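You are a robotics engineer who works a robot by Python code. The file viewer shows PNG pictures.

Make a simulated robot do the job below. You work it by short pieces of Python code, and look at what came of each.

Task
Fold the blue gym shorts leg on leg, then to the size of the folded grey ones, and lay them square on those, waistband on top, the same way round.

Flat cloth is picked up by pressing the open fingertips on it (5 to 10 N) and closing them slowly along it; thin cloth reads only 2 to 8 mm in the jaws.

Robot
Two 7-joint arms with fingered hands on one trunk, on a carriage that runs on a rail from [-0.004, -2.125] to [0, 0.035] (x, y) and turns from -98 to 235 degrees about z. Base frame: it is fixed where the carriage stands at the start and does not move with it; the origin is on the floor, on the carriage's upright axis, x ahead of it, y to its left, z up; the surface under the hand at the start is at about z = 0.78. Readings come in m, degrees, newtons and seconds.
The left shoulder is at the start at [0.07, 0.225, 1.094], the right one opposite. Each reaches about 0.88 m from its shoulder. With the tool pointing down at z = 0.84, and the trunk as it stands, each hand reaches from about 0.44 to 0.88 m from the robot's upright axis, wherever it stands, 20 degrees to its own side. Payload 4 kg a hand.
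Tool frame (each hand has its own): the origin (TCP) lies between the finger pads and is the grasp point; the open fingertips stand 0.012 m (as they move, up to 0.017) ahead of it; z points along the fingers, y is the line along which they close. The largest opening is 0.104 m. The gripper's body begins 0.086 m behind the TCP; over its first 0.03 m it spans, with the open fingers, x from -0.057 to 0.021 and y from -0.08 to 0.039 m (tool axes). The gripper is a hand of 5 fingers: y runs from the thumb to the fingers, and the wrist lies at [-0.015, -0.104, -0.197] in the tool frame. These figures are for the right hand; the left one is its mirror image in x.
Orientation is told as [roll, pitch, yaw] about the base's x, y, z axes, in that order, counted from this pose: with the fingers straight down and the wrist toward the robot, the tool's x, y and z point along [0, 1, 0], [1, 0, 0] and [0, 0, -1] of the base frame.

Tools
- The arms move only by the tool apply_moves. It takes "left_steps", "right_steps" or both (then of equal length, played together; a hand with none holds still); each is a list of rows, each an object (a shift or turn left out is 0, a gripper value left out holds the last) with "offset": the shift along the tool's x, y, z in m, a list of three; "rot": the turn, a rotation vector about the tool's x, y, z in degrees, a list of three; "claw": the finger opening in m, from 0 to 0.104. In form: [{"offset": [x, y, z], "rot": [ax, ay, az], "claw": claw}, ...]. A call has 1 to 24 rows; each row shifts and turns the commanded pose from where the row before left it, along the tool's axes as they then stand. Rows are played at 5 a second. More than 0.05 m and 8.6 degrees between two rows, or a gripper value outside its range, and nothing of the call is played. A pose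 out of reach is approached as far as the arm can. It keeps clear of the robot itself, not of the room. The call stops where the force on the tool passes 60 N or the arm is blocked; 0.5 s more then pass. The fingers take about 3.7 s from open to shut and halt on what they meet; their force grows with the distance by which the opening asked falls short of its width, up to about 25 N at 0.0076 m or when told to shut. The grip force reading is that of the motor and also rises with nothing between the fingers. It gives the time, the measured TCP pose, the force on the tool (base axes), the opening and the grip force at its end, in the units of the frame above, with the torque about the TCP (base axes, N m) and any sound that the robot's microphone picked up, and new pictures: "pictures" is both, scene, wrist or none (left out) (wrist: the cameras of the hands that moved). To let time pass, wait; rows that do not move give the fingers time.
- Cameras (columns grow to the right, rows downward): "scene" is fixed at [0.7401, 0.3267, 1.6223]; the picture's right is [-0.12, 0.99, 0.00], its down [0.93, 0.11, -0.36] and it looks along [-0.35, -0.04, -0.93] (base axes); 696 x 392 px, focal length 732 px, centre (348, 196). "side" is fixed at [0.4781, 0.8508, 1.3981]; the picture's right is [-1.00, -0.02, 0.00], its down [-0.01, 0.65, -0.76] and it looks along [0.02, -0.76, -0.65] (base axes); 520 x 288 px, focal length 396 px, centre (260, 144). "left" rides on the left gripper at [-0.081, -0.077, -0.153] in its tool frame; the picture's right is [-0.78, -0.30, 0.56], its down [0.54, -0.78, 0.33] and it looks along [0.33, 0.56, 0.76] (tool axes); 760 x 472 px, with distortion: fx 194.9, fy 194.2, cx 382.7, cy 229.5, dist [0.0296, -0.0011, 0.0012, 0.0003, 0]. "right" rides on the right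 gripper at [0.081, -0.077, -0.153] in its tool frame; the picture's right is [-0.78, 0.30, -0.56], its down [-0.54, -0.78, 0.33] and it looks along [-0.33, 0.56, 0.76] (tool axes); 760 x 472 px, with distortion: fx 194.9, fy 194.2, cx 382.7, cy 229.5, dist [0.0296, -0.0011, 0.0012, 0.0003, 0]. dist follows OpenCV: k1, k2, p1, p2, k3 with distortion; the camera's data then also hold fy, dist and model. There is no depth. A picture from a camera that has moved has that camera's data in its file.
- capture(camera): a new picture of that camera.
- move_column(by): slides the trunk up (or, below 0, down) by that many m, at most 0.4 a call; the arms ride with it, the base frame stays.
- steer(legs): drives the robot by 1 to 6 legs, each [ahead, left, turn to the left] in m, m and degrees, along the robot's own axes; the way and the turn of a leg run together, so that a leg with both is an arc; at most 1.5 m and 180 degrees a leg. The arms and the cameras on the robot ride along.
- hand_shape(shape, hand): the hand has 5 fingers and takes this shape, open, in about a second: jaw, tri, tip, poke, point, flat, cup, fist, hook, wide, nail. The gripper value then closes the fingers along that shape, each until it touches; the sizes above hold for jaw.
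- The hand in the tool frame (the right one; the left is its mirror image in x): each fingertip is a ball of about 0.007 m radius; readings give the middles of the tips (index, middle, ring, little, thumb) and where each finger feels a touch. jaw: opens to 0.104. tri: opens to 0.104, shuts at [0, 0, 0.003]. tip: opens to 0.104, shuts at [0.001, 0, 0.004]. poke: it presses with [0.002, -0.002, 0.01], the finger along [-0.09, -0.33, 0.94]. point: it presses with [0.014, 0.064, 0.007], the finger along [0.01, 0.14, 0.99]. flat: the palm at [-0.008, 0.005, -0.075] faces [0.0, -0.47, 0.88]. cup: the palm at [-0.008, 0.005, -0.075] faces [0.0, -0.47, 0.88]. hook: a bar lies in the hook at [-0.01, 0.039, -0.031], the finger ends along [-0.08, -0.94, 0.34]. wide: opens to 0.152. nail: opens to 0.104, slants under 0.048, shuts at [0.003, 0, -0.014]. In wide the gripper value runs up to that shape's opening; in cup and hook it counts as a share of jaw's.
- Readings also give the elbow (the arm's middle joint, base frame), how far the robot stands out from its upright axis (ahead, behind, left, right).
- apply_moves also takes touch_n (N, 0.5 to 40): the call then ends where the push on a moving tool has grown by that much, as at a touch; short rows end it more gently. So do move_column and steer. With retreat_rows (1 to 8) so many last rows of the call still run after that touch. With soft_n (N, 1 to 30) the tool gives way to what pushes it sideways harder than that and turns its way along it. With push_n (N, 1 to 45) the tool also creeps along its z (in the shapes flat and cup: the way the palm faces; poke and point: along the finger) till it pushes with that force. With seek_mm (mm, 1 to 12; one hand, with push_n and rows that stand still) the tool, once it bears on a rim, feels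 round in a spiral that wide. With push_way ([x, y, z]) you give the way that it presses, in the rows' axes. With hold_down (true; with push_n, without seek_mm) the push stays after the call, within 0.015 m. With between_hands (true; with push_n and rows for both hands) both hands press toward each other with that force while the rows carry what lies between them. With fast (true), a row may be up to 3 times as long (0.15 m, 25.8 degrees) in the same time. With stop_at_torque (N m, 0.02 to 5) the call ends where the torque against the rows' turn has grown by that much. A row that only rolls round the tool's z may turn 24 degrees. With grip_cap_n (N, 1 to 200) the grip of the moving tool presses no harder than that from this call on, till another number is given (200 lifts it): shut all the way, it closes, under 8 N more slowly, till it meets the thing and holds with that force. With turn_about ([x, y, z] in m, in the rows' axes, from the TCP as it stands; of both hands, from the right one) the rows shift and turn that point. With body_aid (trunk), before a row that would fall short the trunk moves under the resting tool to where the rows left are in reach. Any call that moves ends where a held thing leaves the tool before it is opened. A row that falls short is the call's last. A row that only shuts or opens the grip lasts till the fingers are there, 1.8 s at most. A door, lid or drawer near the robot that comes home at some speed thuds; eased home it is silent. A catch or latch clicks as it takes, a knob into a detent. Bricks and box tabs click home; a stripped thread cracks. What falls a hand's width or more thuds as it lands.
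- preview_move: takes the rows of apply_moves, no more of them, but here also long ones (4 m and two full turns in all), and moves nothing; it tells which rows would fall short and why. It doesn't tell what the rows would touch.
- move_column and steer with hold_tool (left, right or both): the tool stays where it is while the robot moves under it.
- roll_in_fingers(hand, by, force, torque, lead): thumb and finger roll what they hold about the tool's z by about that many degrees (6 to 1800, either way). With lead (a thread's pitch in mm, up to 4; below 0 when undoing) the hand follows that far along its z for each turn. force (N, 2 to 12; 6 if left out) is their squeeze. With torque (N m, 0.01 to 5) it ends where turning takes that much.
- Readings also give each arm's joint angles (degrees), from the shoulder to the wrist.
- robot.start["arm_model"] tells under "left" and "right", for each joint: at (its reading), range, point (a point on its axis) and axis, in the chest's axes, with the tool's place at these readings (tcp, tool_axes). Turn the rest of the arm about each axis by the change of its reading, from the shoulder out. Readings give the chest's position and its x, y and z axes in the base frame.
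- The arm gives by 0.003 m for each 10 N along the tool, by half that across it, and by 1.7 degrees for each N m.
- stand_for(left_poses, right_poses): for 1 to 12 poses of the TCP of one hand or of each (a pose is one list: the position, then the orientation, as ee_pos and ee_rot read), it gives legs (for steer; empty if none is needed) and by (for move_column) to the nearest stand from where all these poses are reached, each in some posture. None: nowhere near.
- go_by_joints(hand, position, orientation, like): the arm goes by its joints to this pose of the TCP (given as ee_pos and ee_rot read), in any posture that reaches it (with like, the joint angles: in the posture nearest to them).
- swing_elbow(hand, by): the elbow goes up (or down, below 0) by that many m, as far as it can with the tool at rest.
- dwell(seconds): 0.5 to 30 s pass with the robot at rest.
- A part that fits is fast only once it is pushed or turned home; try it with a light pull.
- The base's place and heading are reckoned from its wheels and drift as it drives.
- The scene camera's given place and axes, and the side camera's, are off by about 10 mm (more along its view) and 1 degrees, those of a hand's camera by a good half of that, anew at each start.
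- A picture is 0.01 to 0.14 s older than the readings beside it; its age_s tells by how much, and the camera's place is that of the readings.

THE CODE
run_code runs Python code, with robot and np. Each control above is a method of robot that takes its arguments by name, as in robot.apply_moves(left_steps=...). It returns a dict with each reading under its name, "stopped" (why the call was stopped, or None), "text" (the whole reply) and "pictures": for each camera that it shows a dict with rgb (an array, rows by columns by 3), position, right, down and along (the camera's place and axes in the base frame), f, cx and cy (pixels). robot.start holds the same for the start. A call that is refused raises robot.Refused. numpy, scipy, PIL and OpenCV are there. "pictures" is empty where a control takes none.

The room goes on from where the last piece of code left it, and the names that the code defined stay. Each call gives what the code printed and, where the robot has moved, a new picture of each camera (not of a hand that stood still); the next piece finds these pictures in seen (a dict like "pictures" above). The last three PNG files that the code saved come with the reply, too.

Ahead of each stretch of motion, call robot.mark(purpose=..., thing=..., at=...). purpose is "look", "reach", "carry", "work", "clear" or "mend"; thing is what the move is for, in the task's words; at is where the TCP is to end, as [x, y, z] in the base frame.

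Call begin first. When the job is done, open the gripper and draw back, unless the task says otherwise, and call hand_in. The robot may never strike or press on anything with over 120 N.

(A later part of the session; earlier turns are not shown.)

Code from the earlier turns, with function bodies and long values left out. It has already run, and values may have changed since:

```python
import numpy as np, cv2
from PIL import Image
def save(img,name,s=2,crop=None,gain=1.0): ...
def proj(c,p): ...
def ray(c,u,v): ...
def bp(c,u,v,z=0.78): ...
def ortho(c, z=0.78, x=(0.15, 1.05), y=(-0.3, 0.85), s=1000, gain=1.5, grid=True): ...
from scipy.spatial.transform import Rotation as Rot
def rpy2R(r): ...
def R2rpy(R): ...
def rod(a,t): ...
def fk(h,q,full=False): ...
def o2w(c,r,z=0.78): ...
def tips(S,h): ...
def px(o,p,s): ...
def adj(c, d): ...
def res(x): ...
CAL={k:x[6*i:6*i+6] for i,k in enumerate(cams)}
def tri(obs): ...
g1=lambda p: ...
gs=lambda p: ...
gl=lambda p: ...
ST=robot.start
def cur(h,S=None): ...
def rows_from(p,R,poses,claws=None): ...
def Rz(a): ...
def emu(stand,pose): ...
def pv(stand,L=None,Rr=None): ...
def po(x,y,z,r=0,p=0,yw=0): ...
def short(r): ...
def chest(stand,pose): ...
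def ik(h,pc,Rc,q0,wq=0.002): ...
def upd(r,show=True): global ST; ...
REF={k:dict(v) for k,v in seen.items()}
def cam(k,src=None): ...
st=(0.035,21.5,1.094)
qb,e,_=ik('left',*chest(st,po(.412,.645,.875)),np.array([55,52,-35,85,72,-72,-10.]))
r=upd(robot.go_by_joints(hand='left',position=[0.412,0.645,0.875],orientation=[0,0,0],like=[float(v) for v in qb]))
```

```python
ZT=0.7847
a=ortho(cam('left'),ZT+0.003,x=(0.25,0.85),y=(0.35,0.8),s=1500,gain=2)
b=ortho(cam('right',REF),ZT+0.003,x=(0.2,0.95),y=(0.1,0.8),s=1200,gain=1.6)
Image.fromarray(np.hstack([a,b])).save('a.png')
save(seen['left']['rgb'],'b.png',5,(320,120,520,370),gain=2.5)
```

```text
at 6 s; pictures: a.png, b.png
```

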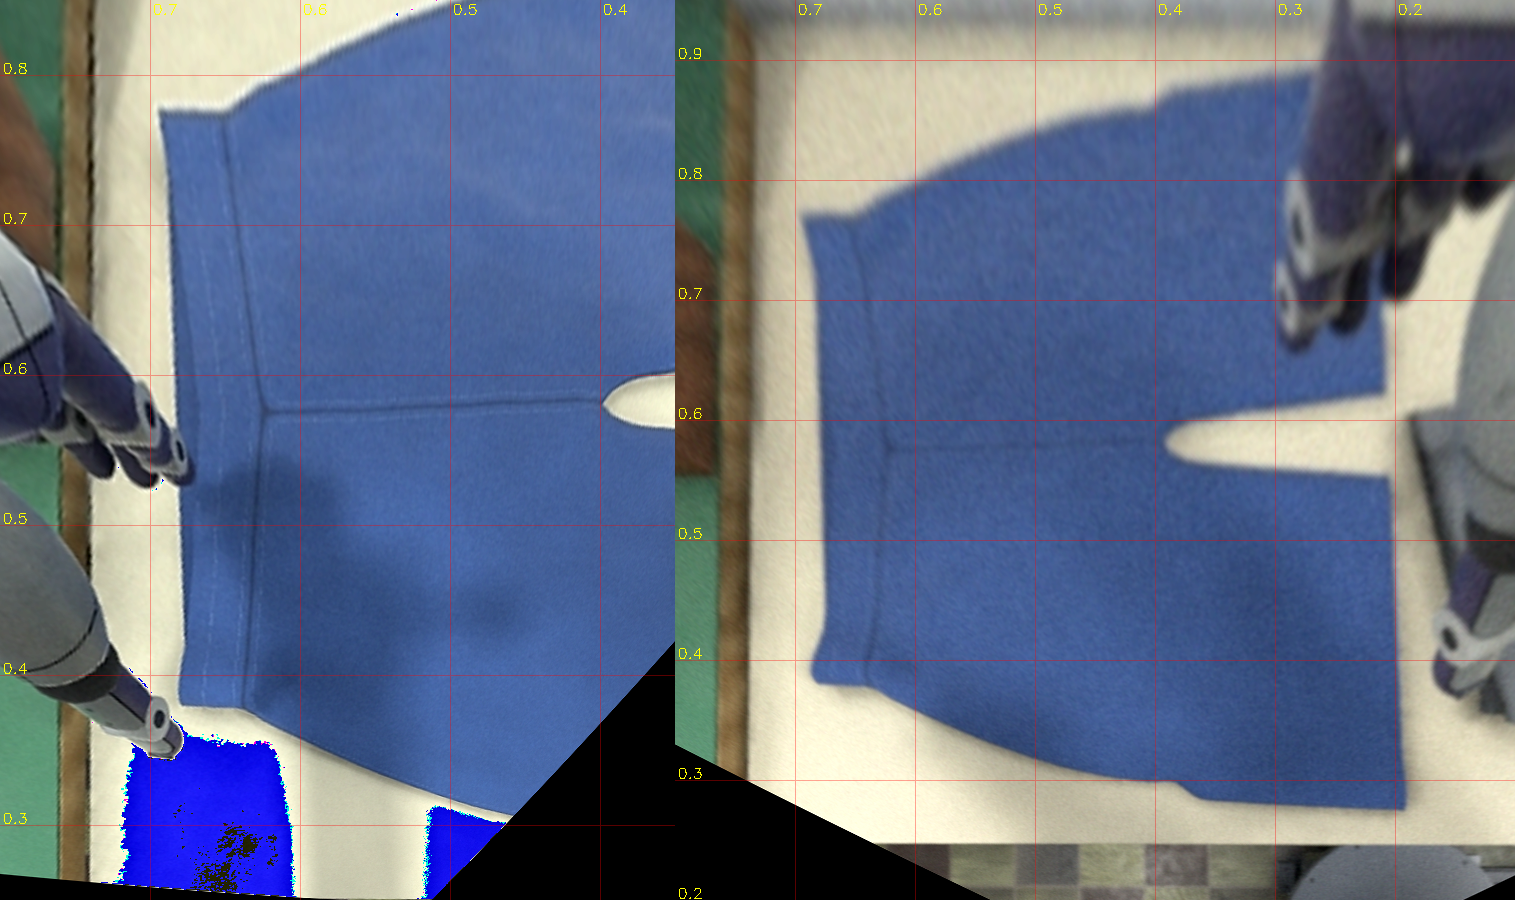

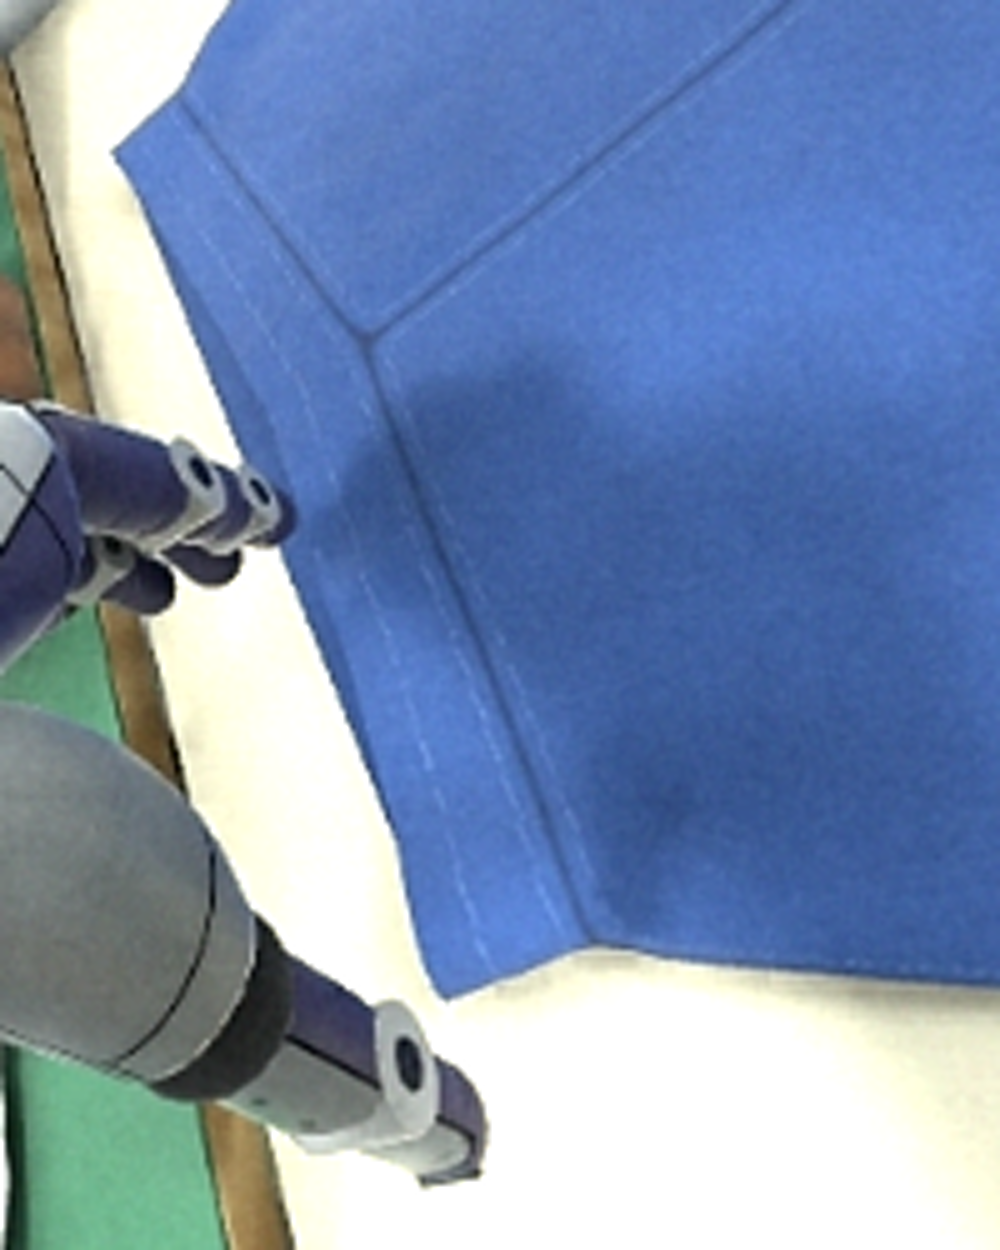

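```python
from scipy.spatial.transform import Slerp
from scipy.interpolate import PchipInterpolator
def path(start,keys,n,ease=True,ts=None):
    """n poses along a smooth path through keys"""
    allp=[start]+list(keys); Pp=np.array([k[0] for k in allp])
    if ts is None:
        d=[max(np.linalg.norm(allp[i+1][0]-allp[i][0]),0.2*Rot.from_matrix(allp[i][1].T@allp[i+1][1]).magnitude(),1e-4) for i in range(len(keys))]
        ts=np.r_[0,np.cumsum(d)]; 
    ts=np.array(ts,float); ts=ts/ts[-1]
    u=np.arange(1,n+1)/n
    if ease: u=0.5*u+0.5*(0.5-0.5*np.cos(np.pi*u))
    u=np.clip(u,0,1)
    pp=PchipInterpolator(ts,Pp)(u); RR=Slerp(ts,Rot.from_matrix([k[1] for k in allp]))(u).as_matrix()
    return list(zip(pp,RR))
def mk(L=None,Rr=None,n=10,cl=None,cr=None,ease=True,ts=None):
    kw={}
    for h,K,c in(('left',L,cl),('right',Rr,cr)):
        if K is None: continue
        s=cur(h); w0=ST[h+'_gripper_width']
        claws=None if c is None else (list(np.clip(np.linspace(w0,c,n+1)[1:],0,0.104)) if np.isscalar(c) else c)
        kw[h+'_steps']=rows_from(*s,path(s,K,n,ease,ts),claws)
    return kw
def chk(kw):
    for k,v in kw.items(): print(k,'max step',round(max(np.linalg.norm(r['offset']) for r in v),3),round(max(np.linalg.norm(r['rot']) for r in v),1))
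    s=short(robot.preview_move(**kw)); print(s); return s.startswith('every row')
_ortho=ortho
def ortho(c,z=0.787,x=(0.15,1.05),y=(-0.3,0.85),s=1000,gain=1.5,grid=True): return _ortho(c,z,x,y,s,float(gain),grid)
kw=mk([po(.422,.646,.816)],[po(.335,.245,.89,0,0,4),po(.322,.236,.816)],n=10,cl=0.055,cr=0.055)
if chk(kw):
    robot.mark(purpose='reach',thing='near leg of the blue gym shorts, at waistband and hem',at=[0.322,0.236,0.80])
    r=upd(robot.apply_moves(**kw))
    for h in('left','right'): print(h,ST[h+'_fingertips'])
```

```text
left_steps max step 0.008 0.0
right_steps max step 0.03 3.3
every row is in reach
t 8.3 stopped None base [-0.0011, 0.0346, 21.4] chest [0.0001, 0.035, 1.0947]
left [0.422, 0.6466, 0.8158] [0.0, -0.3, 0.2] F [-0.3, 0.0, -0.1] w 0.0526 g 0.0 q [42.3, 57.9, -33.0, 82.9, 72.1, -63.4, -11.8]
right [0.3226, 0.2358, 0.8156] [-0.2, -0.2, 0.0] F [0.2, 0.0, 0.1] w 0.055 g 0.1 q [85.7, -2.3, -102.2, 115.7, -123.0, 109.9, -41.6]
   left joints allow a turn about the tool's z of : [80.0, -180.0]
   right joints allow a turn about the tool's z of : [240.0, -100.0]
left [[-0.0057, 0.0322, 0.0041], [0.0103, 0.0355, 0.0043], [0.0267, 0.0356, 0.0001], [0.043, 0.0371, -0.0113], [0.0004, -0.0336, 0.003]]
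right [[0.0057, 0.0347, 0.004], [-0.0111, 0.0338, 0.0029], [-0.0264, 0.0352, -0.0006], [-0.0412, 0.0371, -0.0117], [0.0001, -0.0337, 0.0032]]
at 8 s; pictures: scene, right, left, side
```

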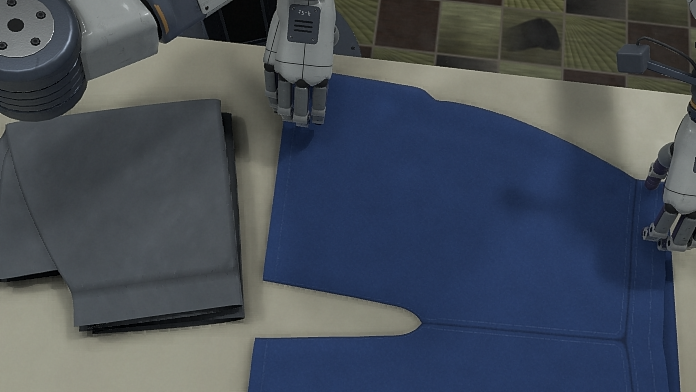

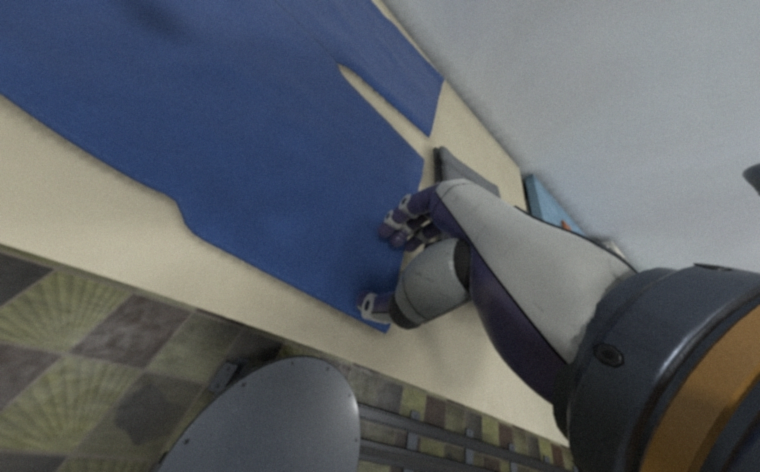

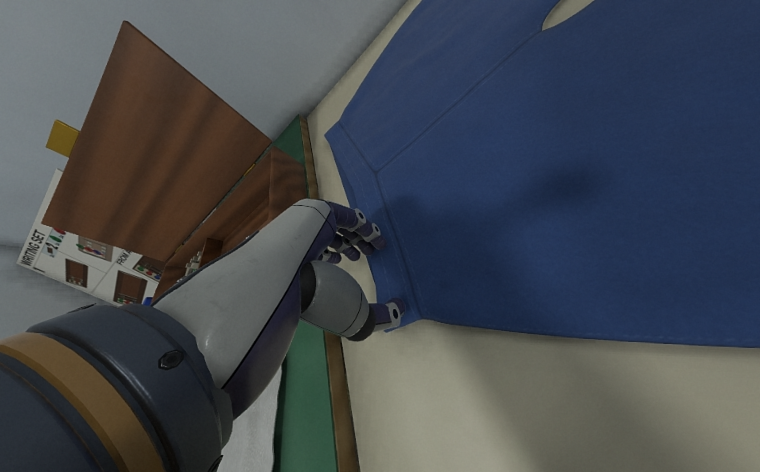

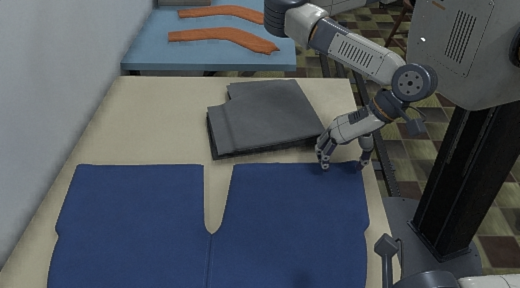

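```python
still=lambda n,c=None:[dict(offset=[0,0,0],rot=[0,0,0],**({} if c is None else {'claw':c})) for _ in range(n)]
robot.mark(purpose='work',thing='pinch up the near leg of the blue gym shorts',at=[0.322,0.236,0.797])
r=upd(robot.apply_moves(left_steps=still(8),right_steps=still(8),push_n=7))
print(r['text'])
```

```text
t 10.3 stopped None base [-0.0011, 0.0346, 21.4] chest [-0.0003, 0.0345, 1.0947]
left [0.4223, 0.6463, 0.7949] [0.1, -0.4, 0.2] F [-0.4, 0.2, 3.4] w 0.0549 g 0.1 q [40.3, 57.1, -33.2, 81.9, 71.6, -60.8, -12.8]
right [0.3219, 0.2356, 0.7956] [-0.1, -0.2, 0.0] F [0.1, 0.0, 0.1] w 0.0547 g 0.1 q [84.3, -2.6, -104.9, 114.7, -125.1, 108.2, -40.9]
   left_mean force : [-0.07, -0.01, 0.52]
   right_mean force : [0.14, 0.09, -0.09]
   left joints allow a turn about the tool's z of : [80.0, -180.0]
   right joints allow a turn about the tool's z of : [240.0, -120.0]
t: 10.3
left_ee_pos: [0.4223, 0.6463, 0.7949]
left_ee_rot: [0.1, -0.4, 0.2]
left_force: [-0.4, 0.2, 3.4]
left_mean force: [-0.07, -0.01, 0.52]
left_torque: [0.02, -0.04, 0.0]
left_gripper_width: 0.0549
left_grasp_force: 0.1
left_shape: jaw
left_fingertips: [[-0.006, 0.0334, 0.0044], [0.0111, 0.0337, 0.0046], [0.0267, 0.0356, 0.0001], [0.043, 0.0371, -0.0113], [-0.0001, -0.0353, 0.0032]]
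left_joint angles: [40.3, 57.1, -33.2, 81.9, 71.6, -60.8, -12.8]
left_elbow: [0.008, 0.581, 0.958]
right_ee_pos: [0.3219, 0.2356, 0.7956]
right_ee_rot: [-0.1, -0.2, 0.0]
right_force: [0.1, 0.0, 0.1]
right_mean force: [0.14, 0.09, -0.09]
right_torque: [0.0, 0.02, 0.0]
right_gripper_width: 0.0547
right_grasp_force: 0.1
right_shape: jaw
right_fingertips: [[0.0067, 0.0344, 0.0035], [-0.0111, 0.0338, 0.0029], [-0.0264, 0.0352, -0.0006], [-0.0412, 0.0371, -0.0117], [0.0004, -0.0354, 0.0029]]
right_joint angles: [84.3, -2.6, -104.9, 114.7, -125.1, 108.2, -40.9]
right_elbow: [0.448, 0.0079, 1.056]
left joints allow a turn about the tool's z of: [80.0, -180.0]
right joints allow a turn about the tool's z of: [240.0, -120.0]
trunk travel left (down, up): [-0.589, 0.351]
robot x, y, heading: [-0.0011, 0.0346, 21.4]
stands out: [0.69, 1.0, 0.58, 2.26]
chest position: [-0.0003, 0.0345, 1.0947]
chest axes: [[0.9299, 0.3679, 0.0006], [-0.3679, 0.9299, 0.0003], [-0.0004, -0.0005, 1.0]]
at 10 s; pictures: scene, right, left, side
```

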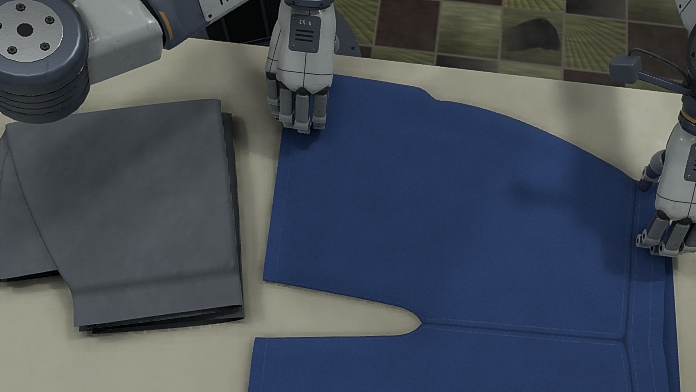

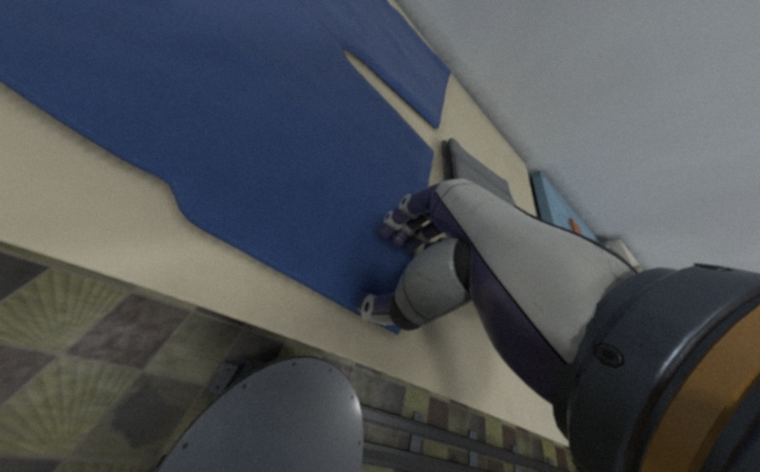

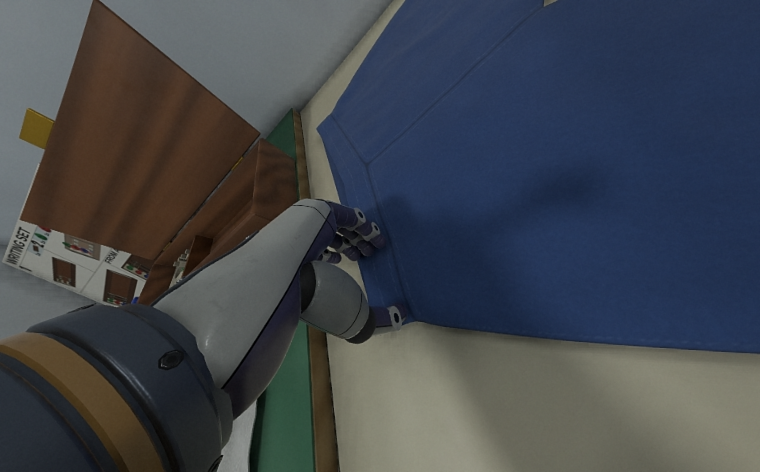

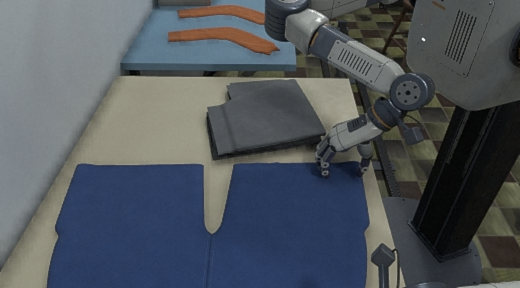

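```python
def closing(w0,n,pre=5,post=2):
    return still(pre)+[dict(offset=[0,0,0],rot=[0,0,0],claw=float(c)) for c in np.linspace(w0,0,n+1)[1:]]+still(post,0.0)
r=upd(robot.apply_moves(left_steps=closing(0.055,13),right_steps=closing(0.055,13),push_n=7))
for h in('left','right'): print(h,ST[h+'_fingertips'])
def wz(name='w.png',box={'left':(300,150,500,370),'right':(280,150,480,370)},s=3.5):
    ims=[]
    for h in('left','right'):
        if h in seen:
            b=box[h]; a=seen[h]['rgb'][b[1]:b[3],b[0]:b[2]].astype(float)*(2.2 if h=='left' else 1.8)
            ims.append(cv2.resize(np.clip(a,0,255).astype(np.uint8),None,fx=s,fy=s,interpolation=cv2.INTER_CUBIC))
    Image.fromarray(np.hstack(ims)).save(name)
```

```text
t 17.5 stopped None base [-0.0011, 0.0346, 21.4] chest [-0.001, 0.0336, 1.0947]
left [0.4238, 0.6452, 0.7942] [0.0, -0.9, 0.1] F [1.1, -0.9, 7.4] w 0.0094 g 25.0 q [40.1, 56.9, -33.1, 81.6, 71.7, -60.3, -13.1]
right [0.3219, 0.2359, 0.7929] [0.2, -0.3, 0.1] F [0.9, -0.4, 9.5] w 0.007 g 24.9 q [84.1, -2.7, -105.3, 114.6, -125.6, 107.8, -40.7]
   left_mean force : [0.53, -0.9, 6.69]
   right_mean force : [1.07, 0.73, 6.51]
   left joints allow a turn about the tool's z of : [80.0, -180.0]
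   right joints allow a turn about the tool's z of : [240.0, -120.0]
left [[-0.0063, 0.0136, 0.0037], [0.0108, 0.0117, 0.0029], [0.0276, 0.0075, 0.0], [0.0433, 0.0099, -0.012], [-0.0022, -0.005, -0.0004]]
right [[0.0059, 0.0109, 0.0044], [-0.0117, 0.0097, 0.0024], [-0.0271, 0.0059, 0.0001], [-0.0417, 0.008, -0.0117], [0.0023, -0.0033, 0.0006]]
at 17 s; pictures: scene, right, left, side
```

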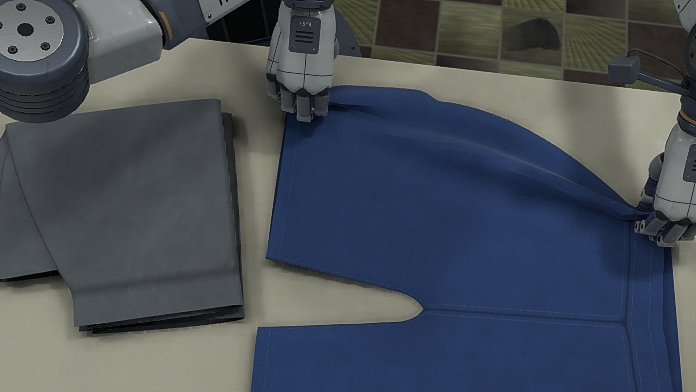

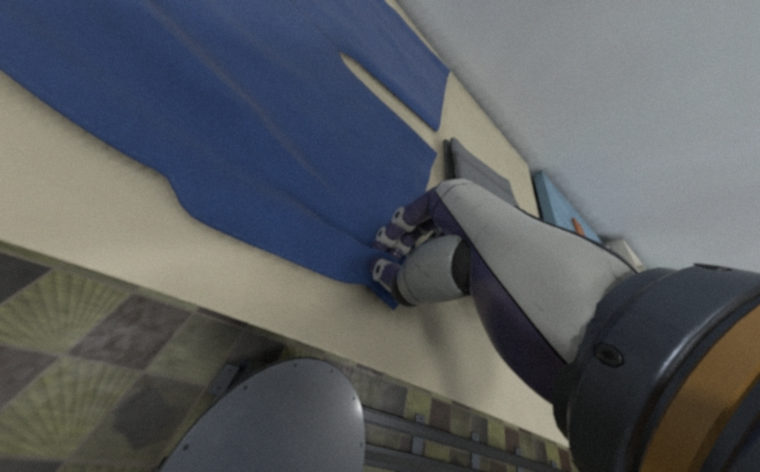

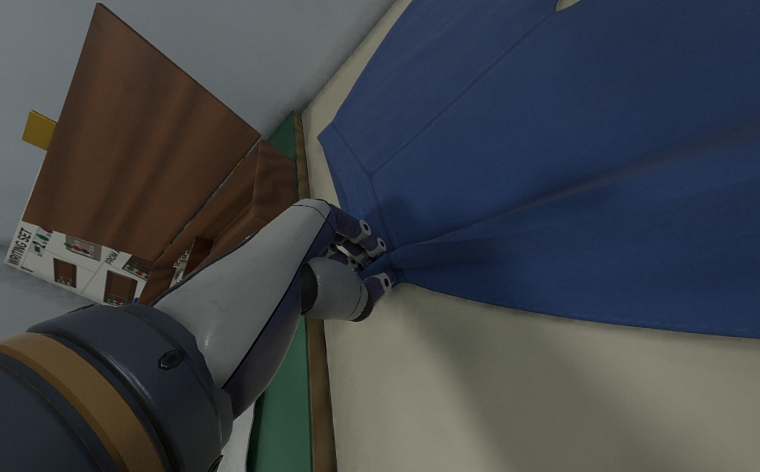

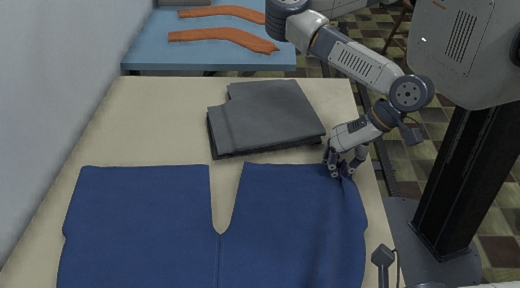

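```python
wz(); save(seen['side']['rgb'],'b.png',6,(280,110,420,220),gain=1.6)
```

```text
at 17 s; pictures: w.png, b.png
```

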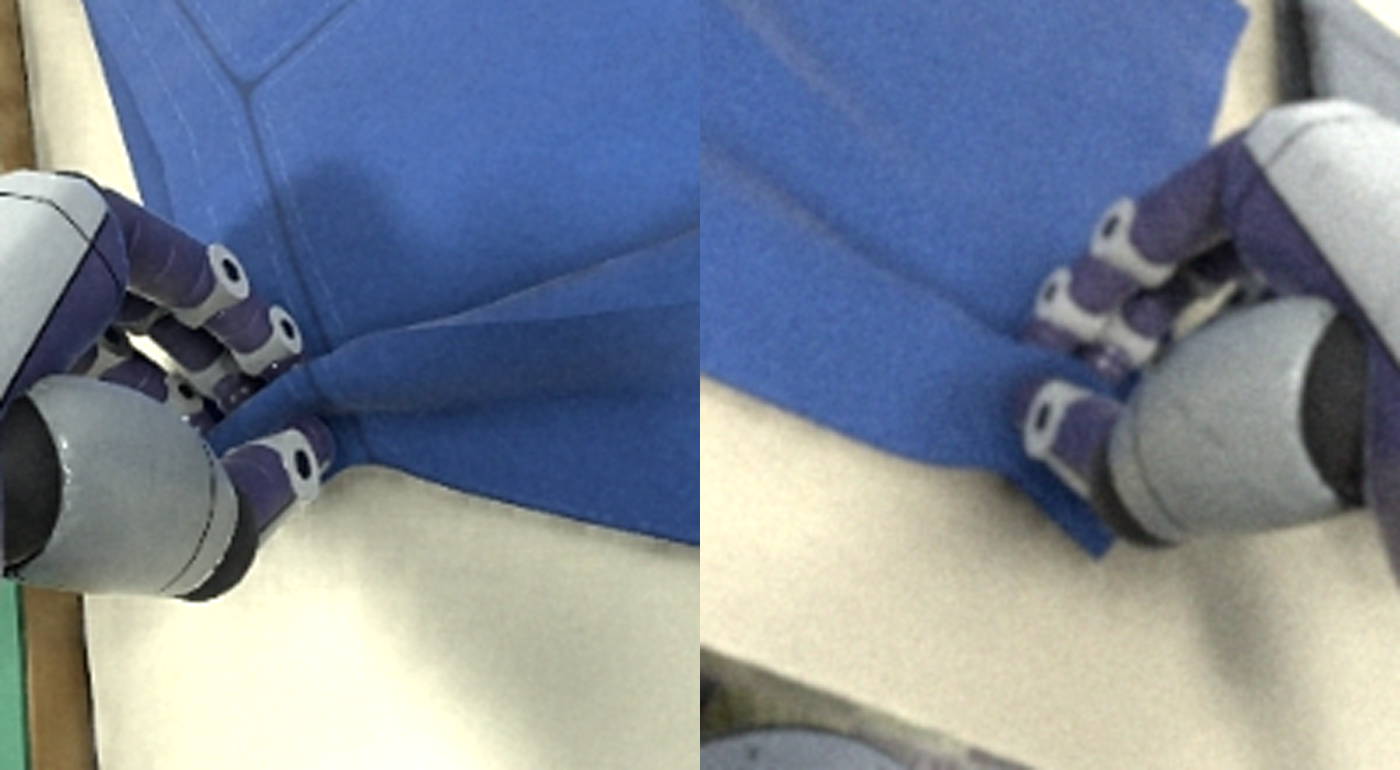

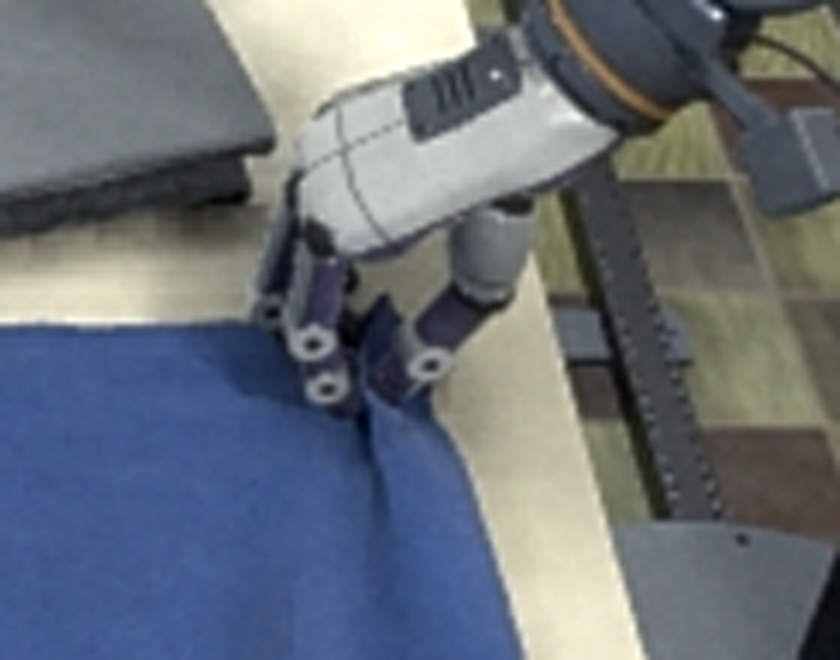

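```python
kw=mk([po(.405,.648,.815),po(.268,.657,.84,0,0,0)],[po(.312,.238,.83,0,2,0),po(.203,.250,.92,0,14,0)],n=16,ts=[0,0.2,1])
if chk(kw):
    robot.mark(purpose='work',thing='fold the blue gym shorts leg on leg: lift the near leg and draw them closer',at=[0.203,0.25,0.92])
    r=upd(robot.apply_moves(**kw))
    Image.fromarray(np.hstack([ortho(cam('scene'),0.783,x=(0.15,0.95),y=(0.05,0.8),s=1000),ortho(cam('side'),0.783,x=(0.15,0.95),y=(0.05,0.8),s=1000)])).save('a.png')
```

```text
left_steps max step 0.014 0.3
right_steps max step 0.014 1.2
every row is in reach
t 21.3 stopped None base [-0.0011, 0.0346, 21.4] chest [0.0003, 0.035, 1.0949]
left [0.267, 0.6583, 0.836] [-0.2, 0.6, -0.2] F [0.0, -1.1, -0.4] w 0.0074 g 25.5 q [13.9, 95.7, -29.3, 101.8, 104.4, -38.8, -19.4]
right [0.2042, 0.2507, 0.9159] [-0.4, 14.3, -0.1] F [0.8, 0.6, -1.2] w 0.0042 g 24.9 q [105.7, -12.1, -90.5, 115.2, -89.3, 99.7, -32.2]
   left joints allow a turn about the tool's z of : [160.0, -170.0]
   right joints allow a turn about the tool's z of : [290.0, -120.0]
at 21 s; pictures: scene, right, left, side, a.png
```

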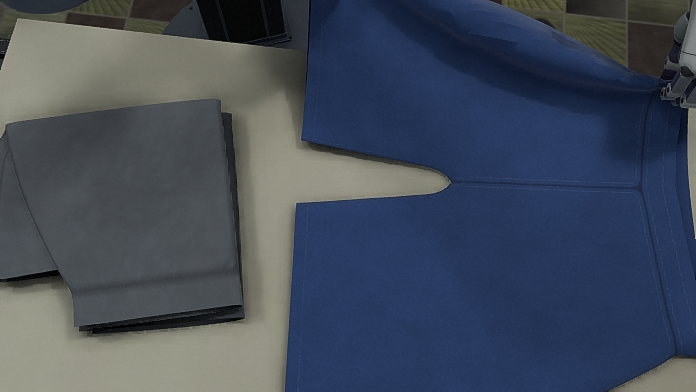

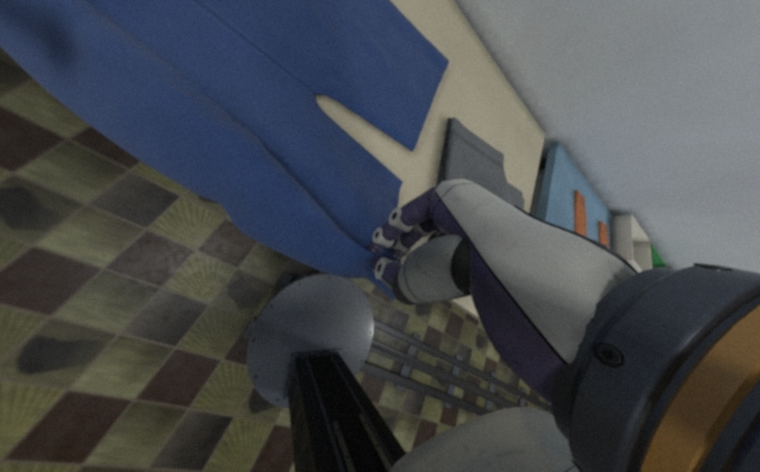

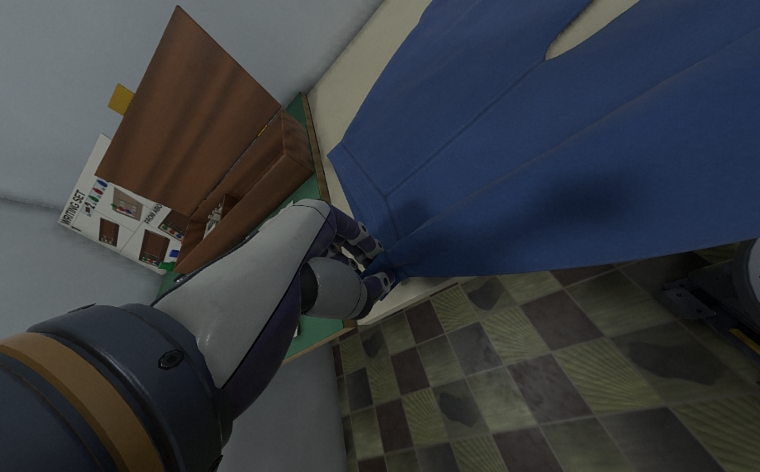

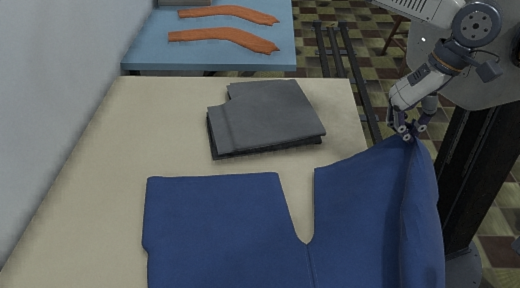

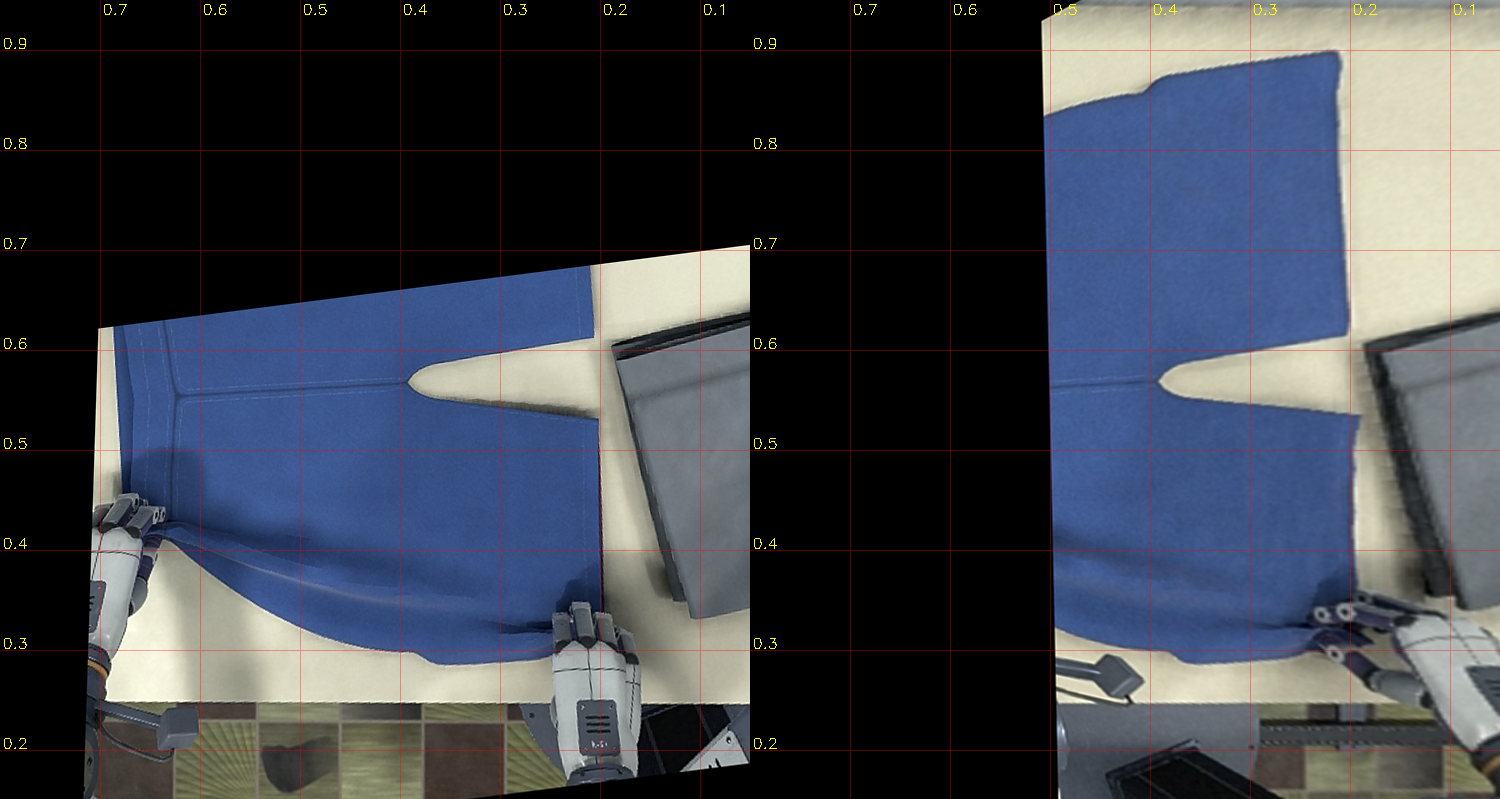

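```python
def both(name='a.png',z=0.783,x=(0.15,0.85),y=(0.05,0.8),s=1100,ks=('scene','side'),src=None):
    Image.fromarray(np.hstack([ortho(cam(k,src),z,x=x,y=y,s=s) for k in ks])).save(name)
both(); both('b.png',ks=('left','right')); wz()
for h in('left','right'): print(h,ST[h+'_fingertips'])
```

```text
left [[-0.0027, 0.0128, 0.0039], [0.0105, 0.0115, 0.0034], [0.0283, 0.0072, -0.0002], [0.0427, 0.008, -0.012], [-0.0005, -0.0046, 0.0009]]
right [[0.0089, 0.0092, 0.0045], [-0.0109, 0.0094, 0.0028], [-0.0283, 0.0045, 0.0003], [-0.0429, 0.005, -0.012], [0.0003, -0.0015, 0.0002]]
at 21 s; pictures: a.png, b.png, w.png
```

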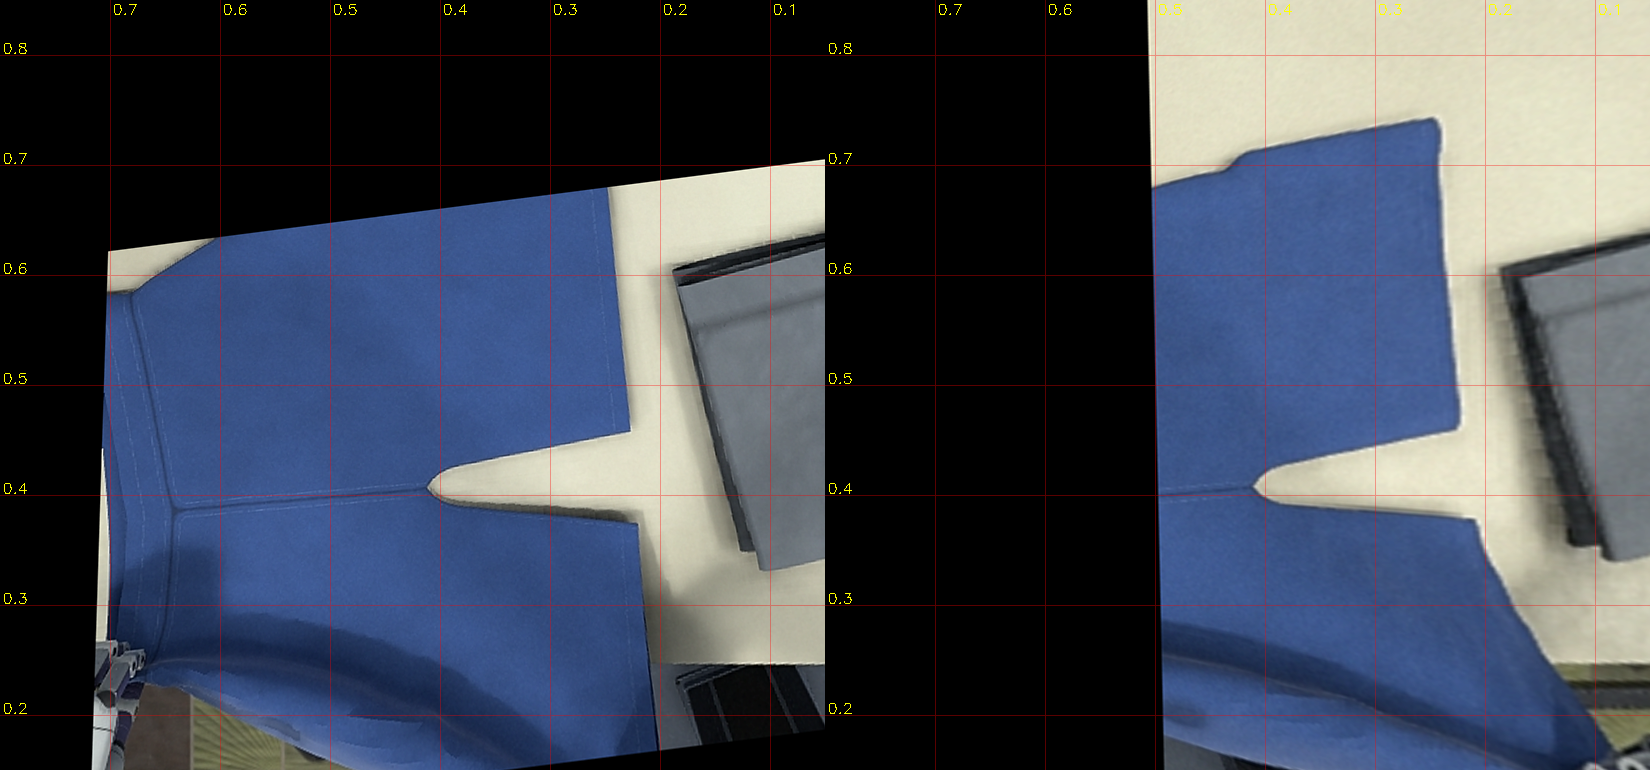

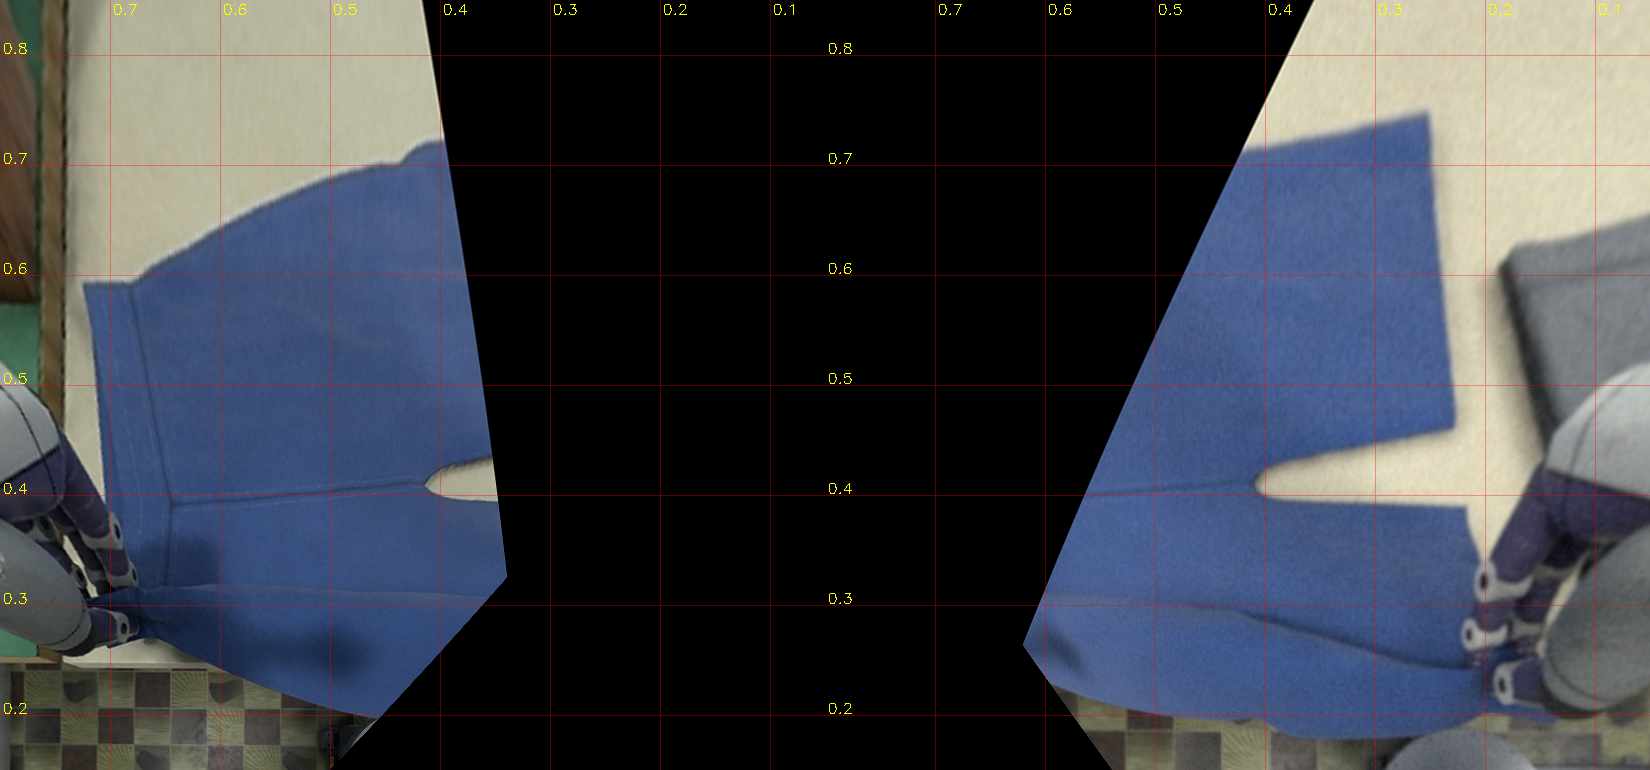

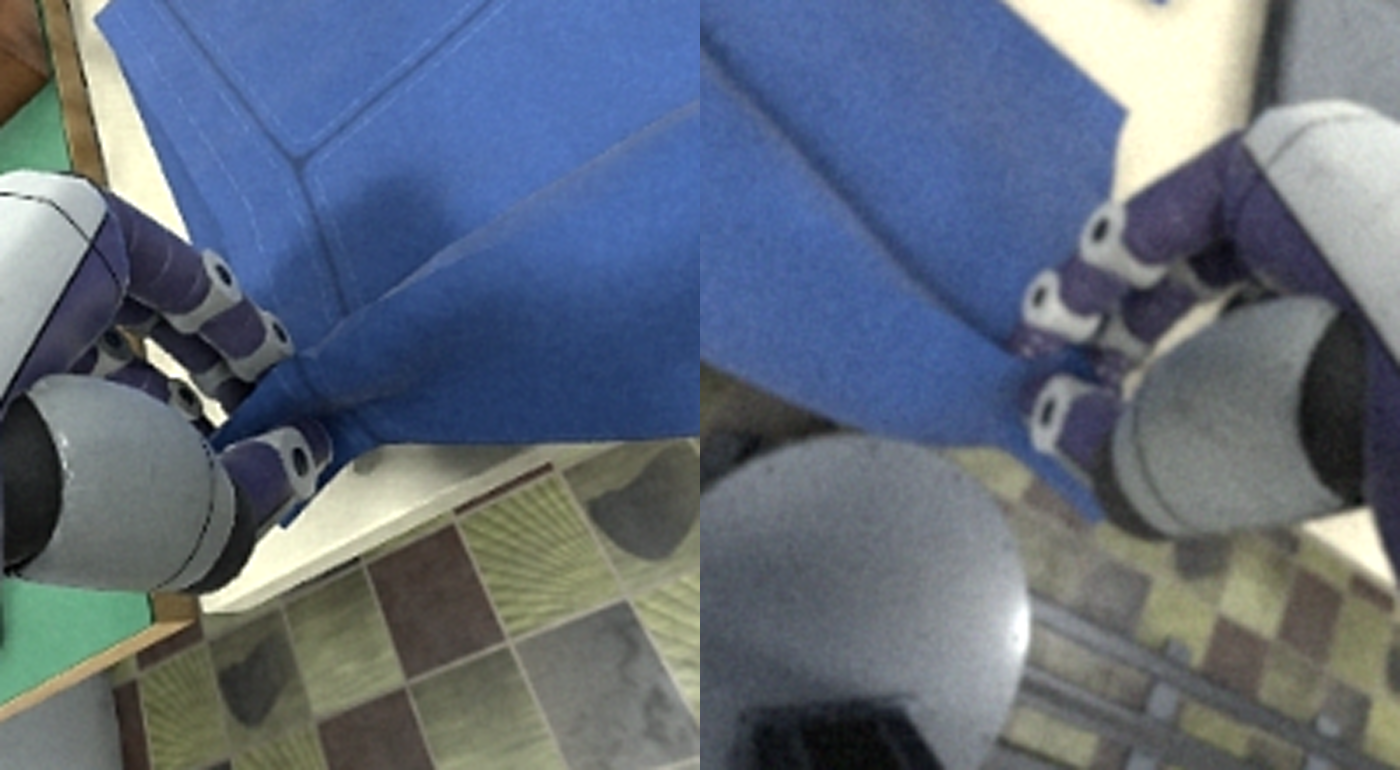

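```python
LK=[po(.325,.663,.890,2,8,2),po(.385,.668,.903,5,15,4),po(.459,.675,.877,9,20,6),po(.494,.678,.842,12,20,7)]
RK=[po(.304,.256,.986,0,18,2),po(.419,.265,1.007,0,20,4),po(.561,.277,.957,0,20,6),po(.630,.283,.882,0,19,7)]
kwf=mk(LK+[po(.511,.68,.806,12,20,7)],RK+[po(.661,.286,.806,0,18,7)],n=24,ts=[0,30,60,100,125,148])
ok=chk(kwf)
kw=mk(LK,RK,n=22,ts=[0,30,60,100,125])
if ok and chk(kw):
    robot.mark(purpose='work',thing='fold the blue gym shorts leg on leg',at=[0.661,0.286,0.806])
    r=upd(robot.apply_moves(**kw))
```

```text
left_steps max step 0.016 2.0
right_steps max step 0.031 0.9
every row is in reach
left_steps max step 0.015 1.9
right_steps max step 0.028 0.8
every row is in reach
t 26.3 stopped None base [-0.0011, 0.0346, 21.4] chest [-0.0, 0.035, 1.0943]
left [0.4942, 0.6783, 0.842] [12.2, 19.9, 7.0] F [0.3, -1.1, -0.5] w 0.0074 g 25.2 q [68.9, 34.6, -44.3, 50.2, 48.1, -83.4, -16.3]
right [0.6297, 0.2829, 0.8823] [0.1, 19.0, 7.1] F [-0.2, 0.2, -0.7] w 0.0042 g 24.9 q [94.9, 4.2, -98.9, 52.6, -97.1, 78.0, -115.6]
   left joints allow a turn about the tool's z of : [30.0, -100.0]
   right joints allow a turn about the tool's z of : [30.0, -40.0]
at 26 s; pictures: scene, right, left, side
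```

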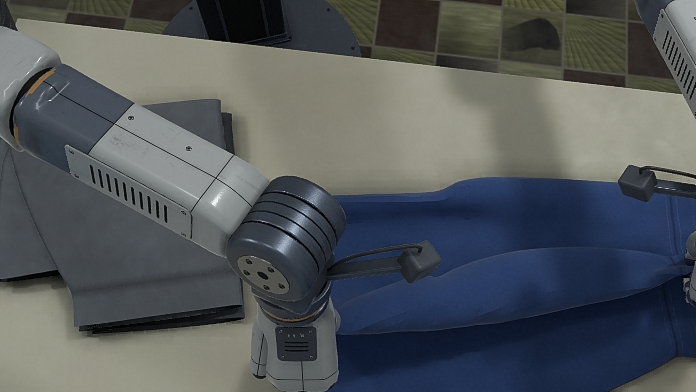

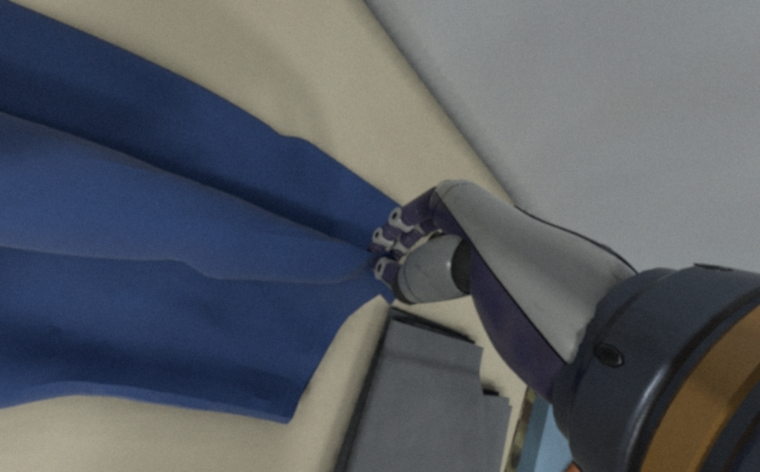

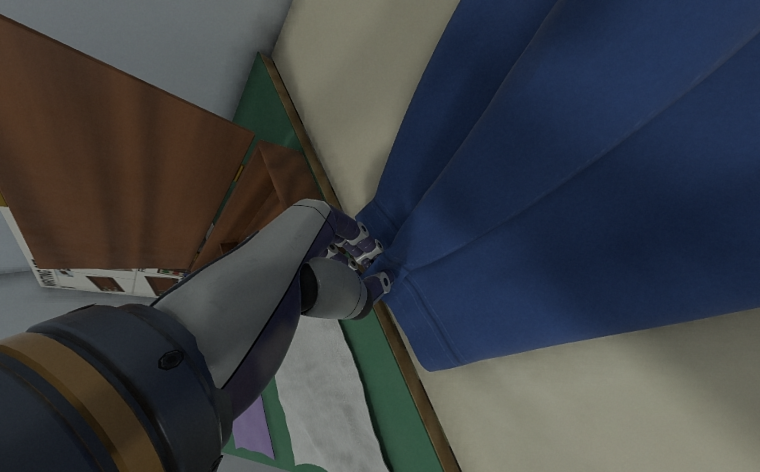

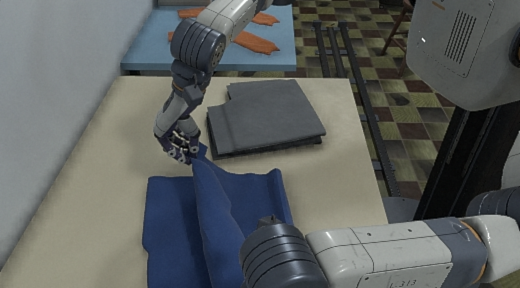

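```python
both(x=(0.25,0.85),y=(0.15,0.8),s=1200); both('b.png',ks=('left','right'),x=(0.25,0.85),y=(0.15,0.8),s=1200)
save(seen['side']['rgb'],'c.png',6,(120,100,330,288),gain=1.8)
```

```text
at 26 s; pictures: a.png, b.png, c.png
```

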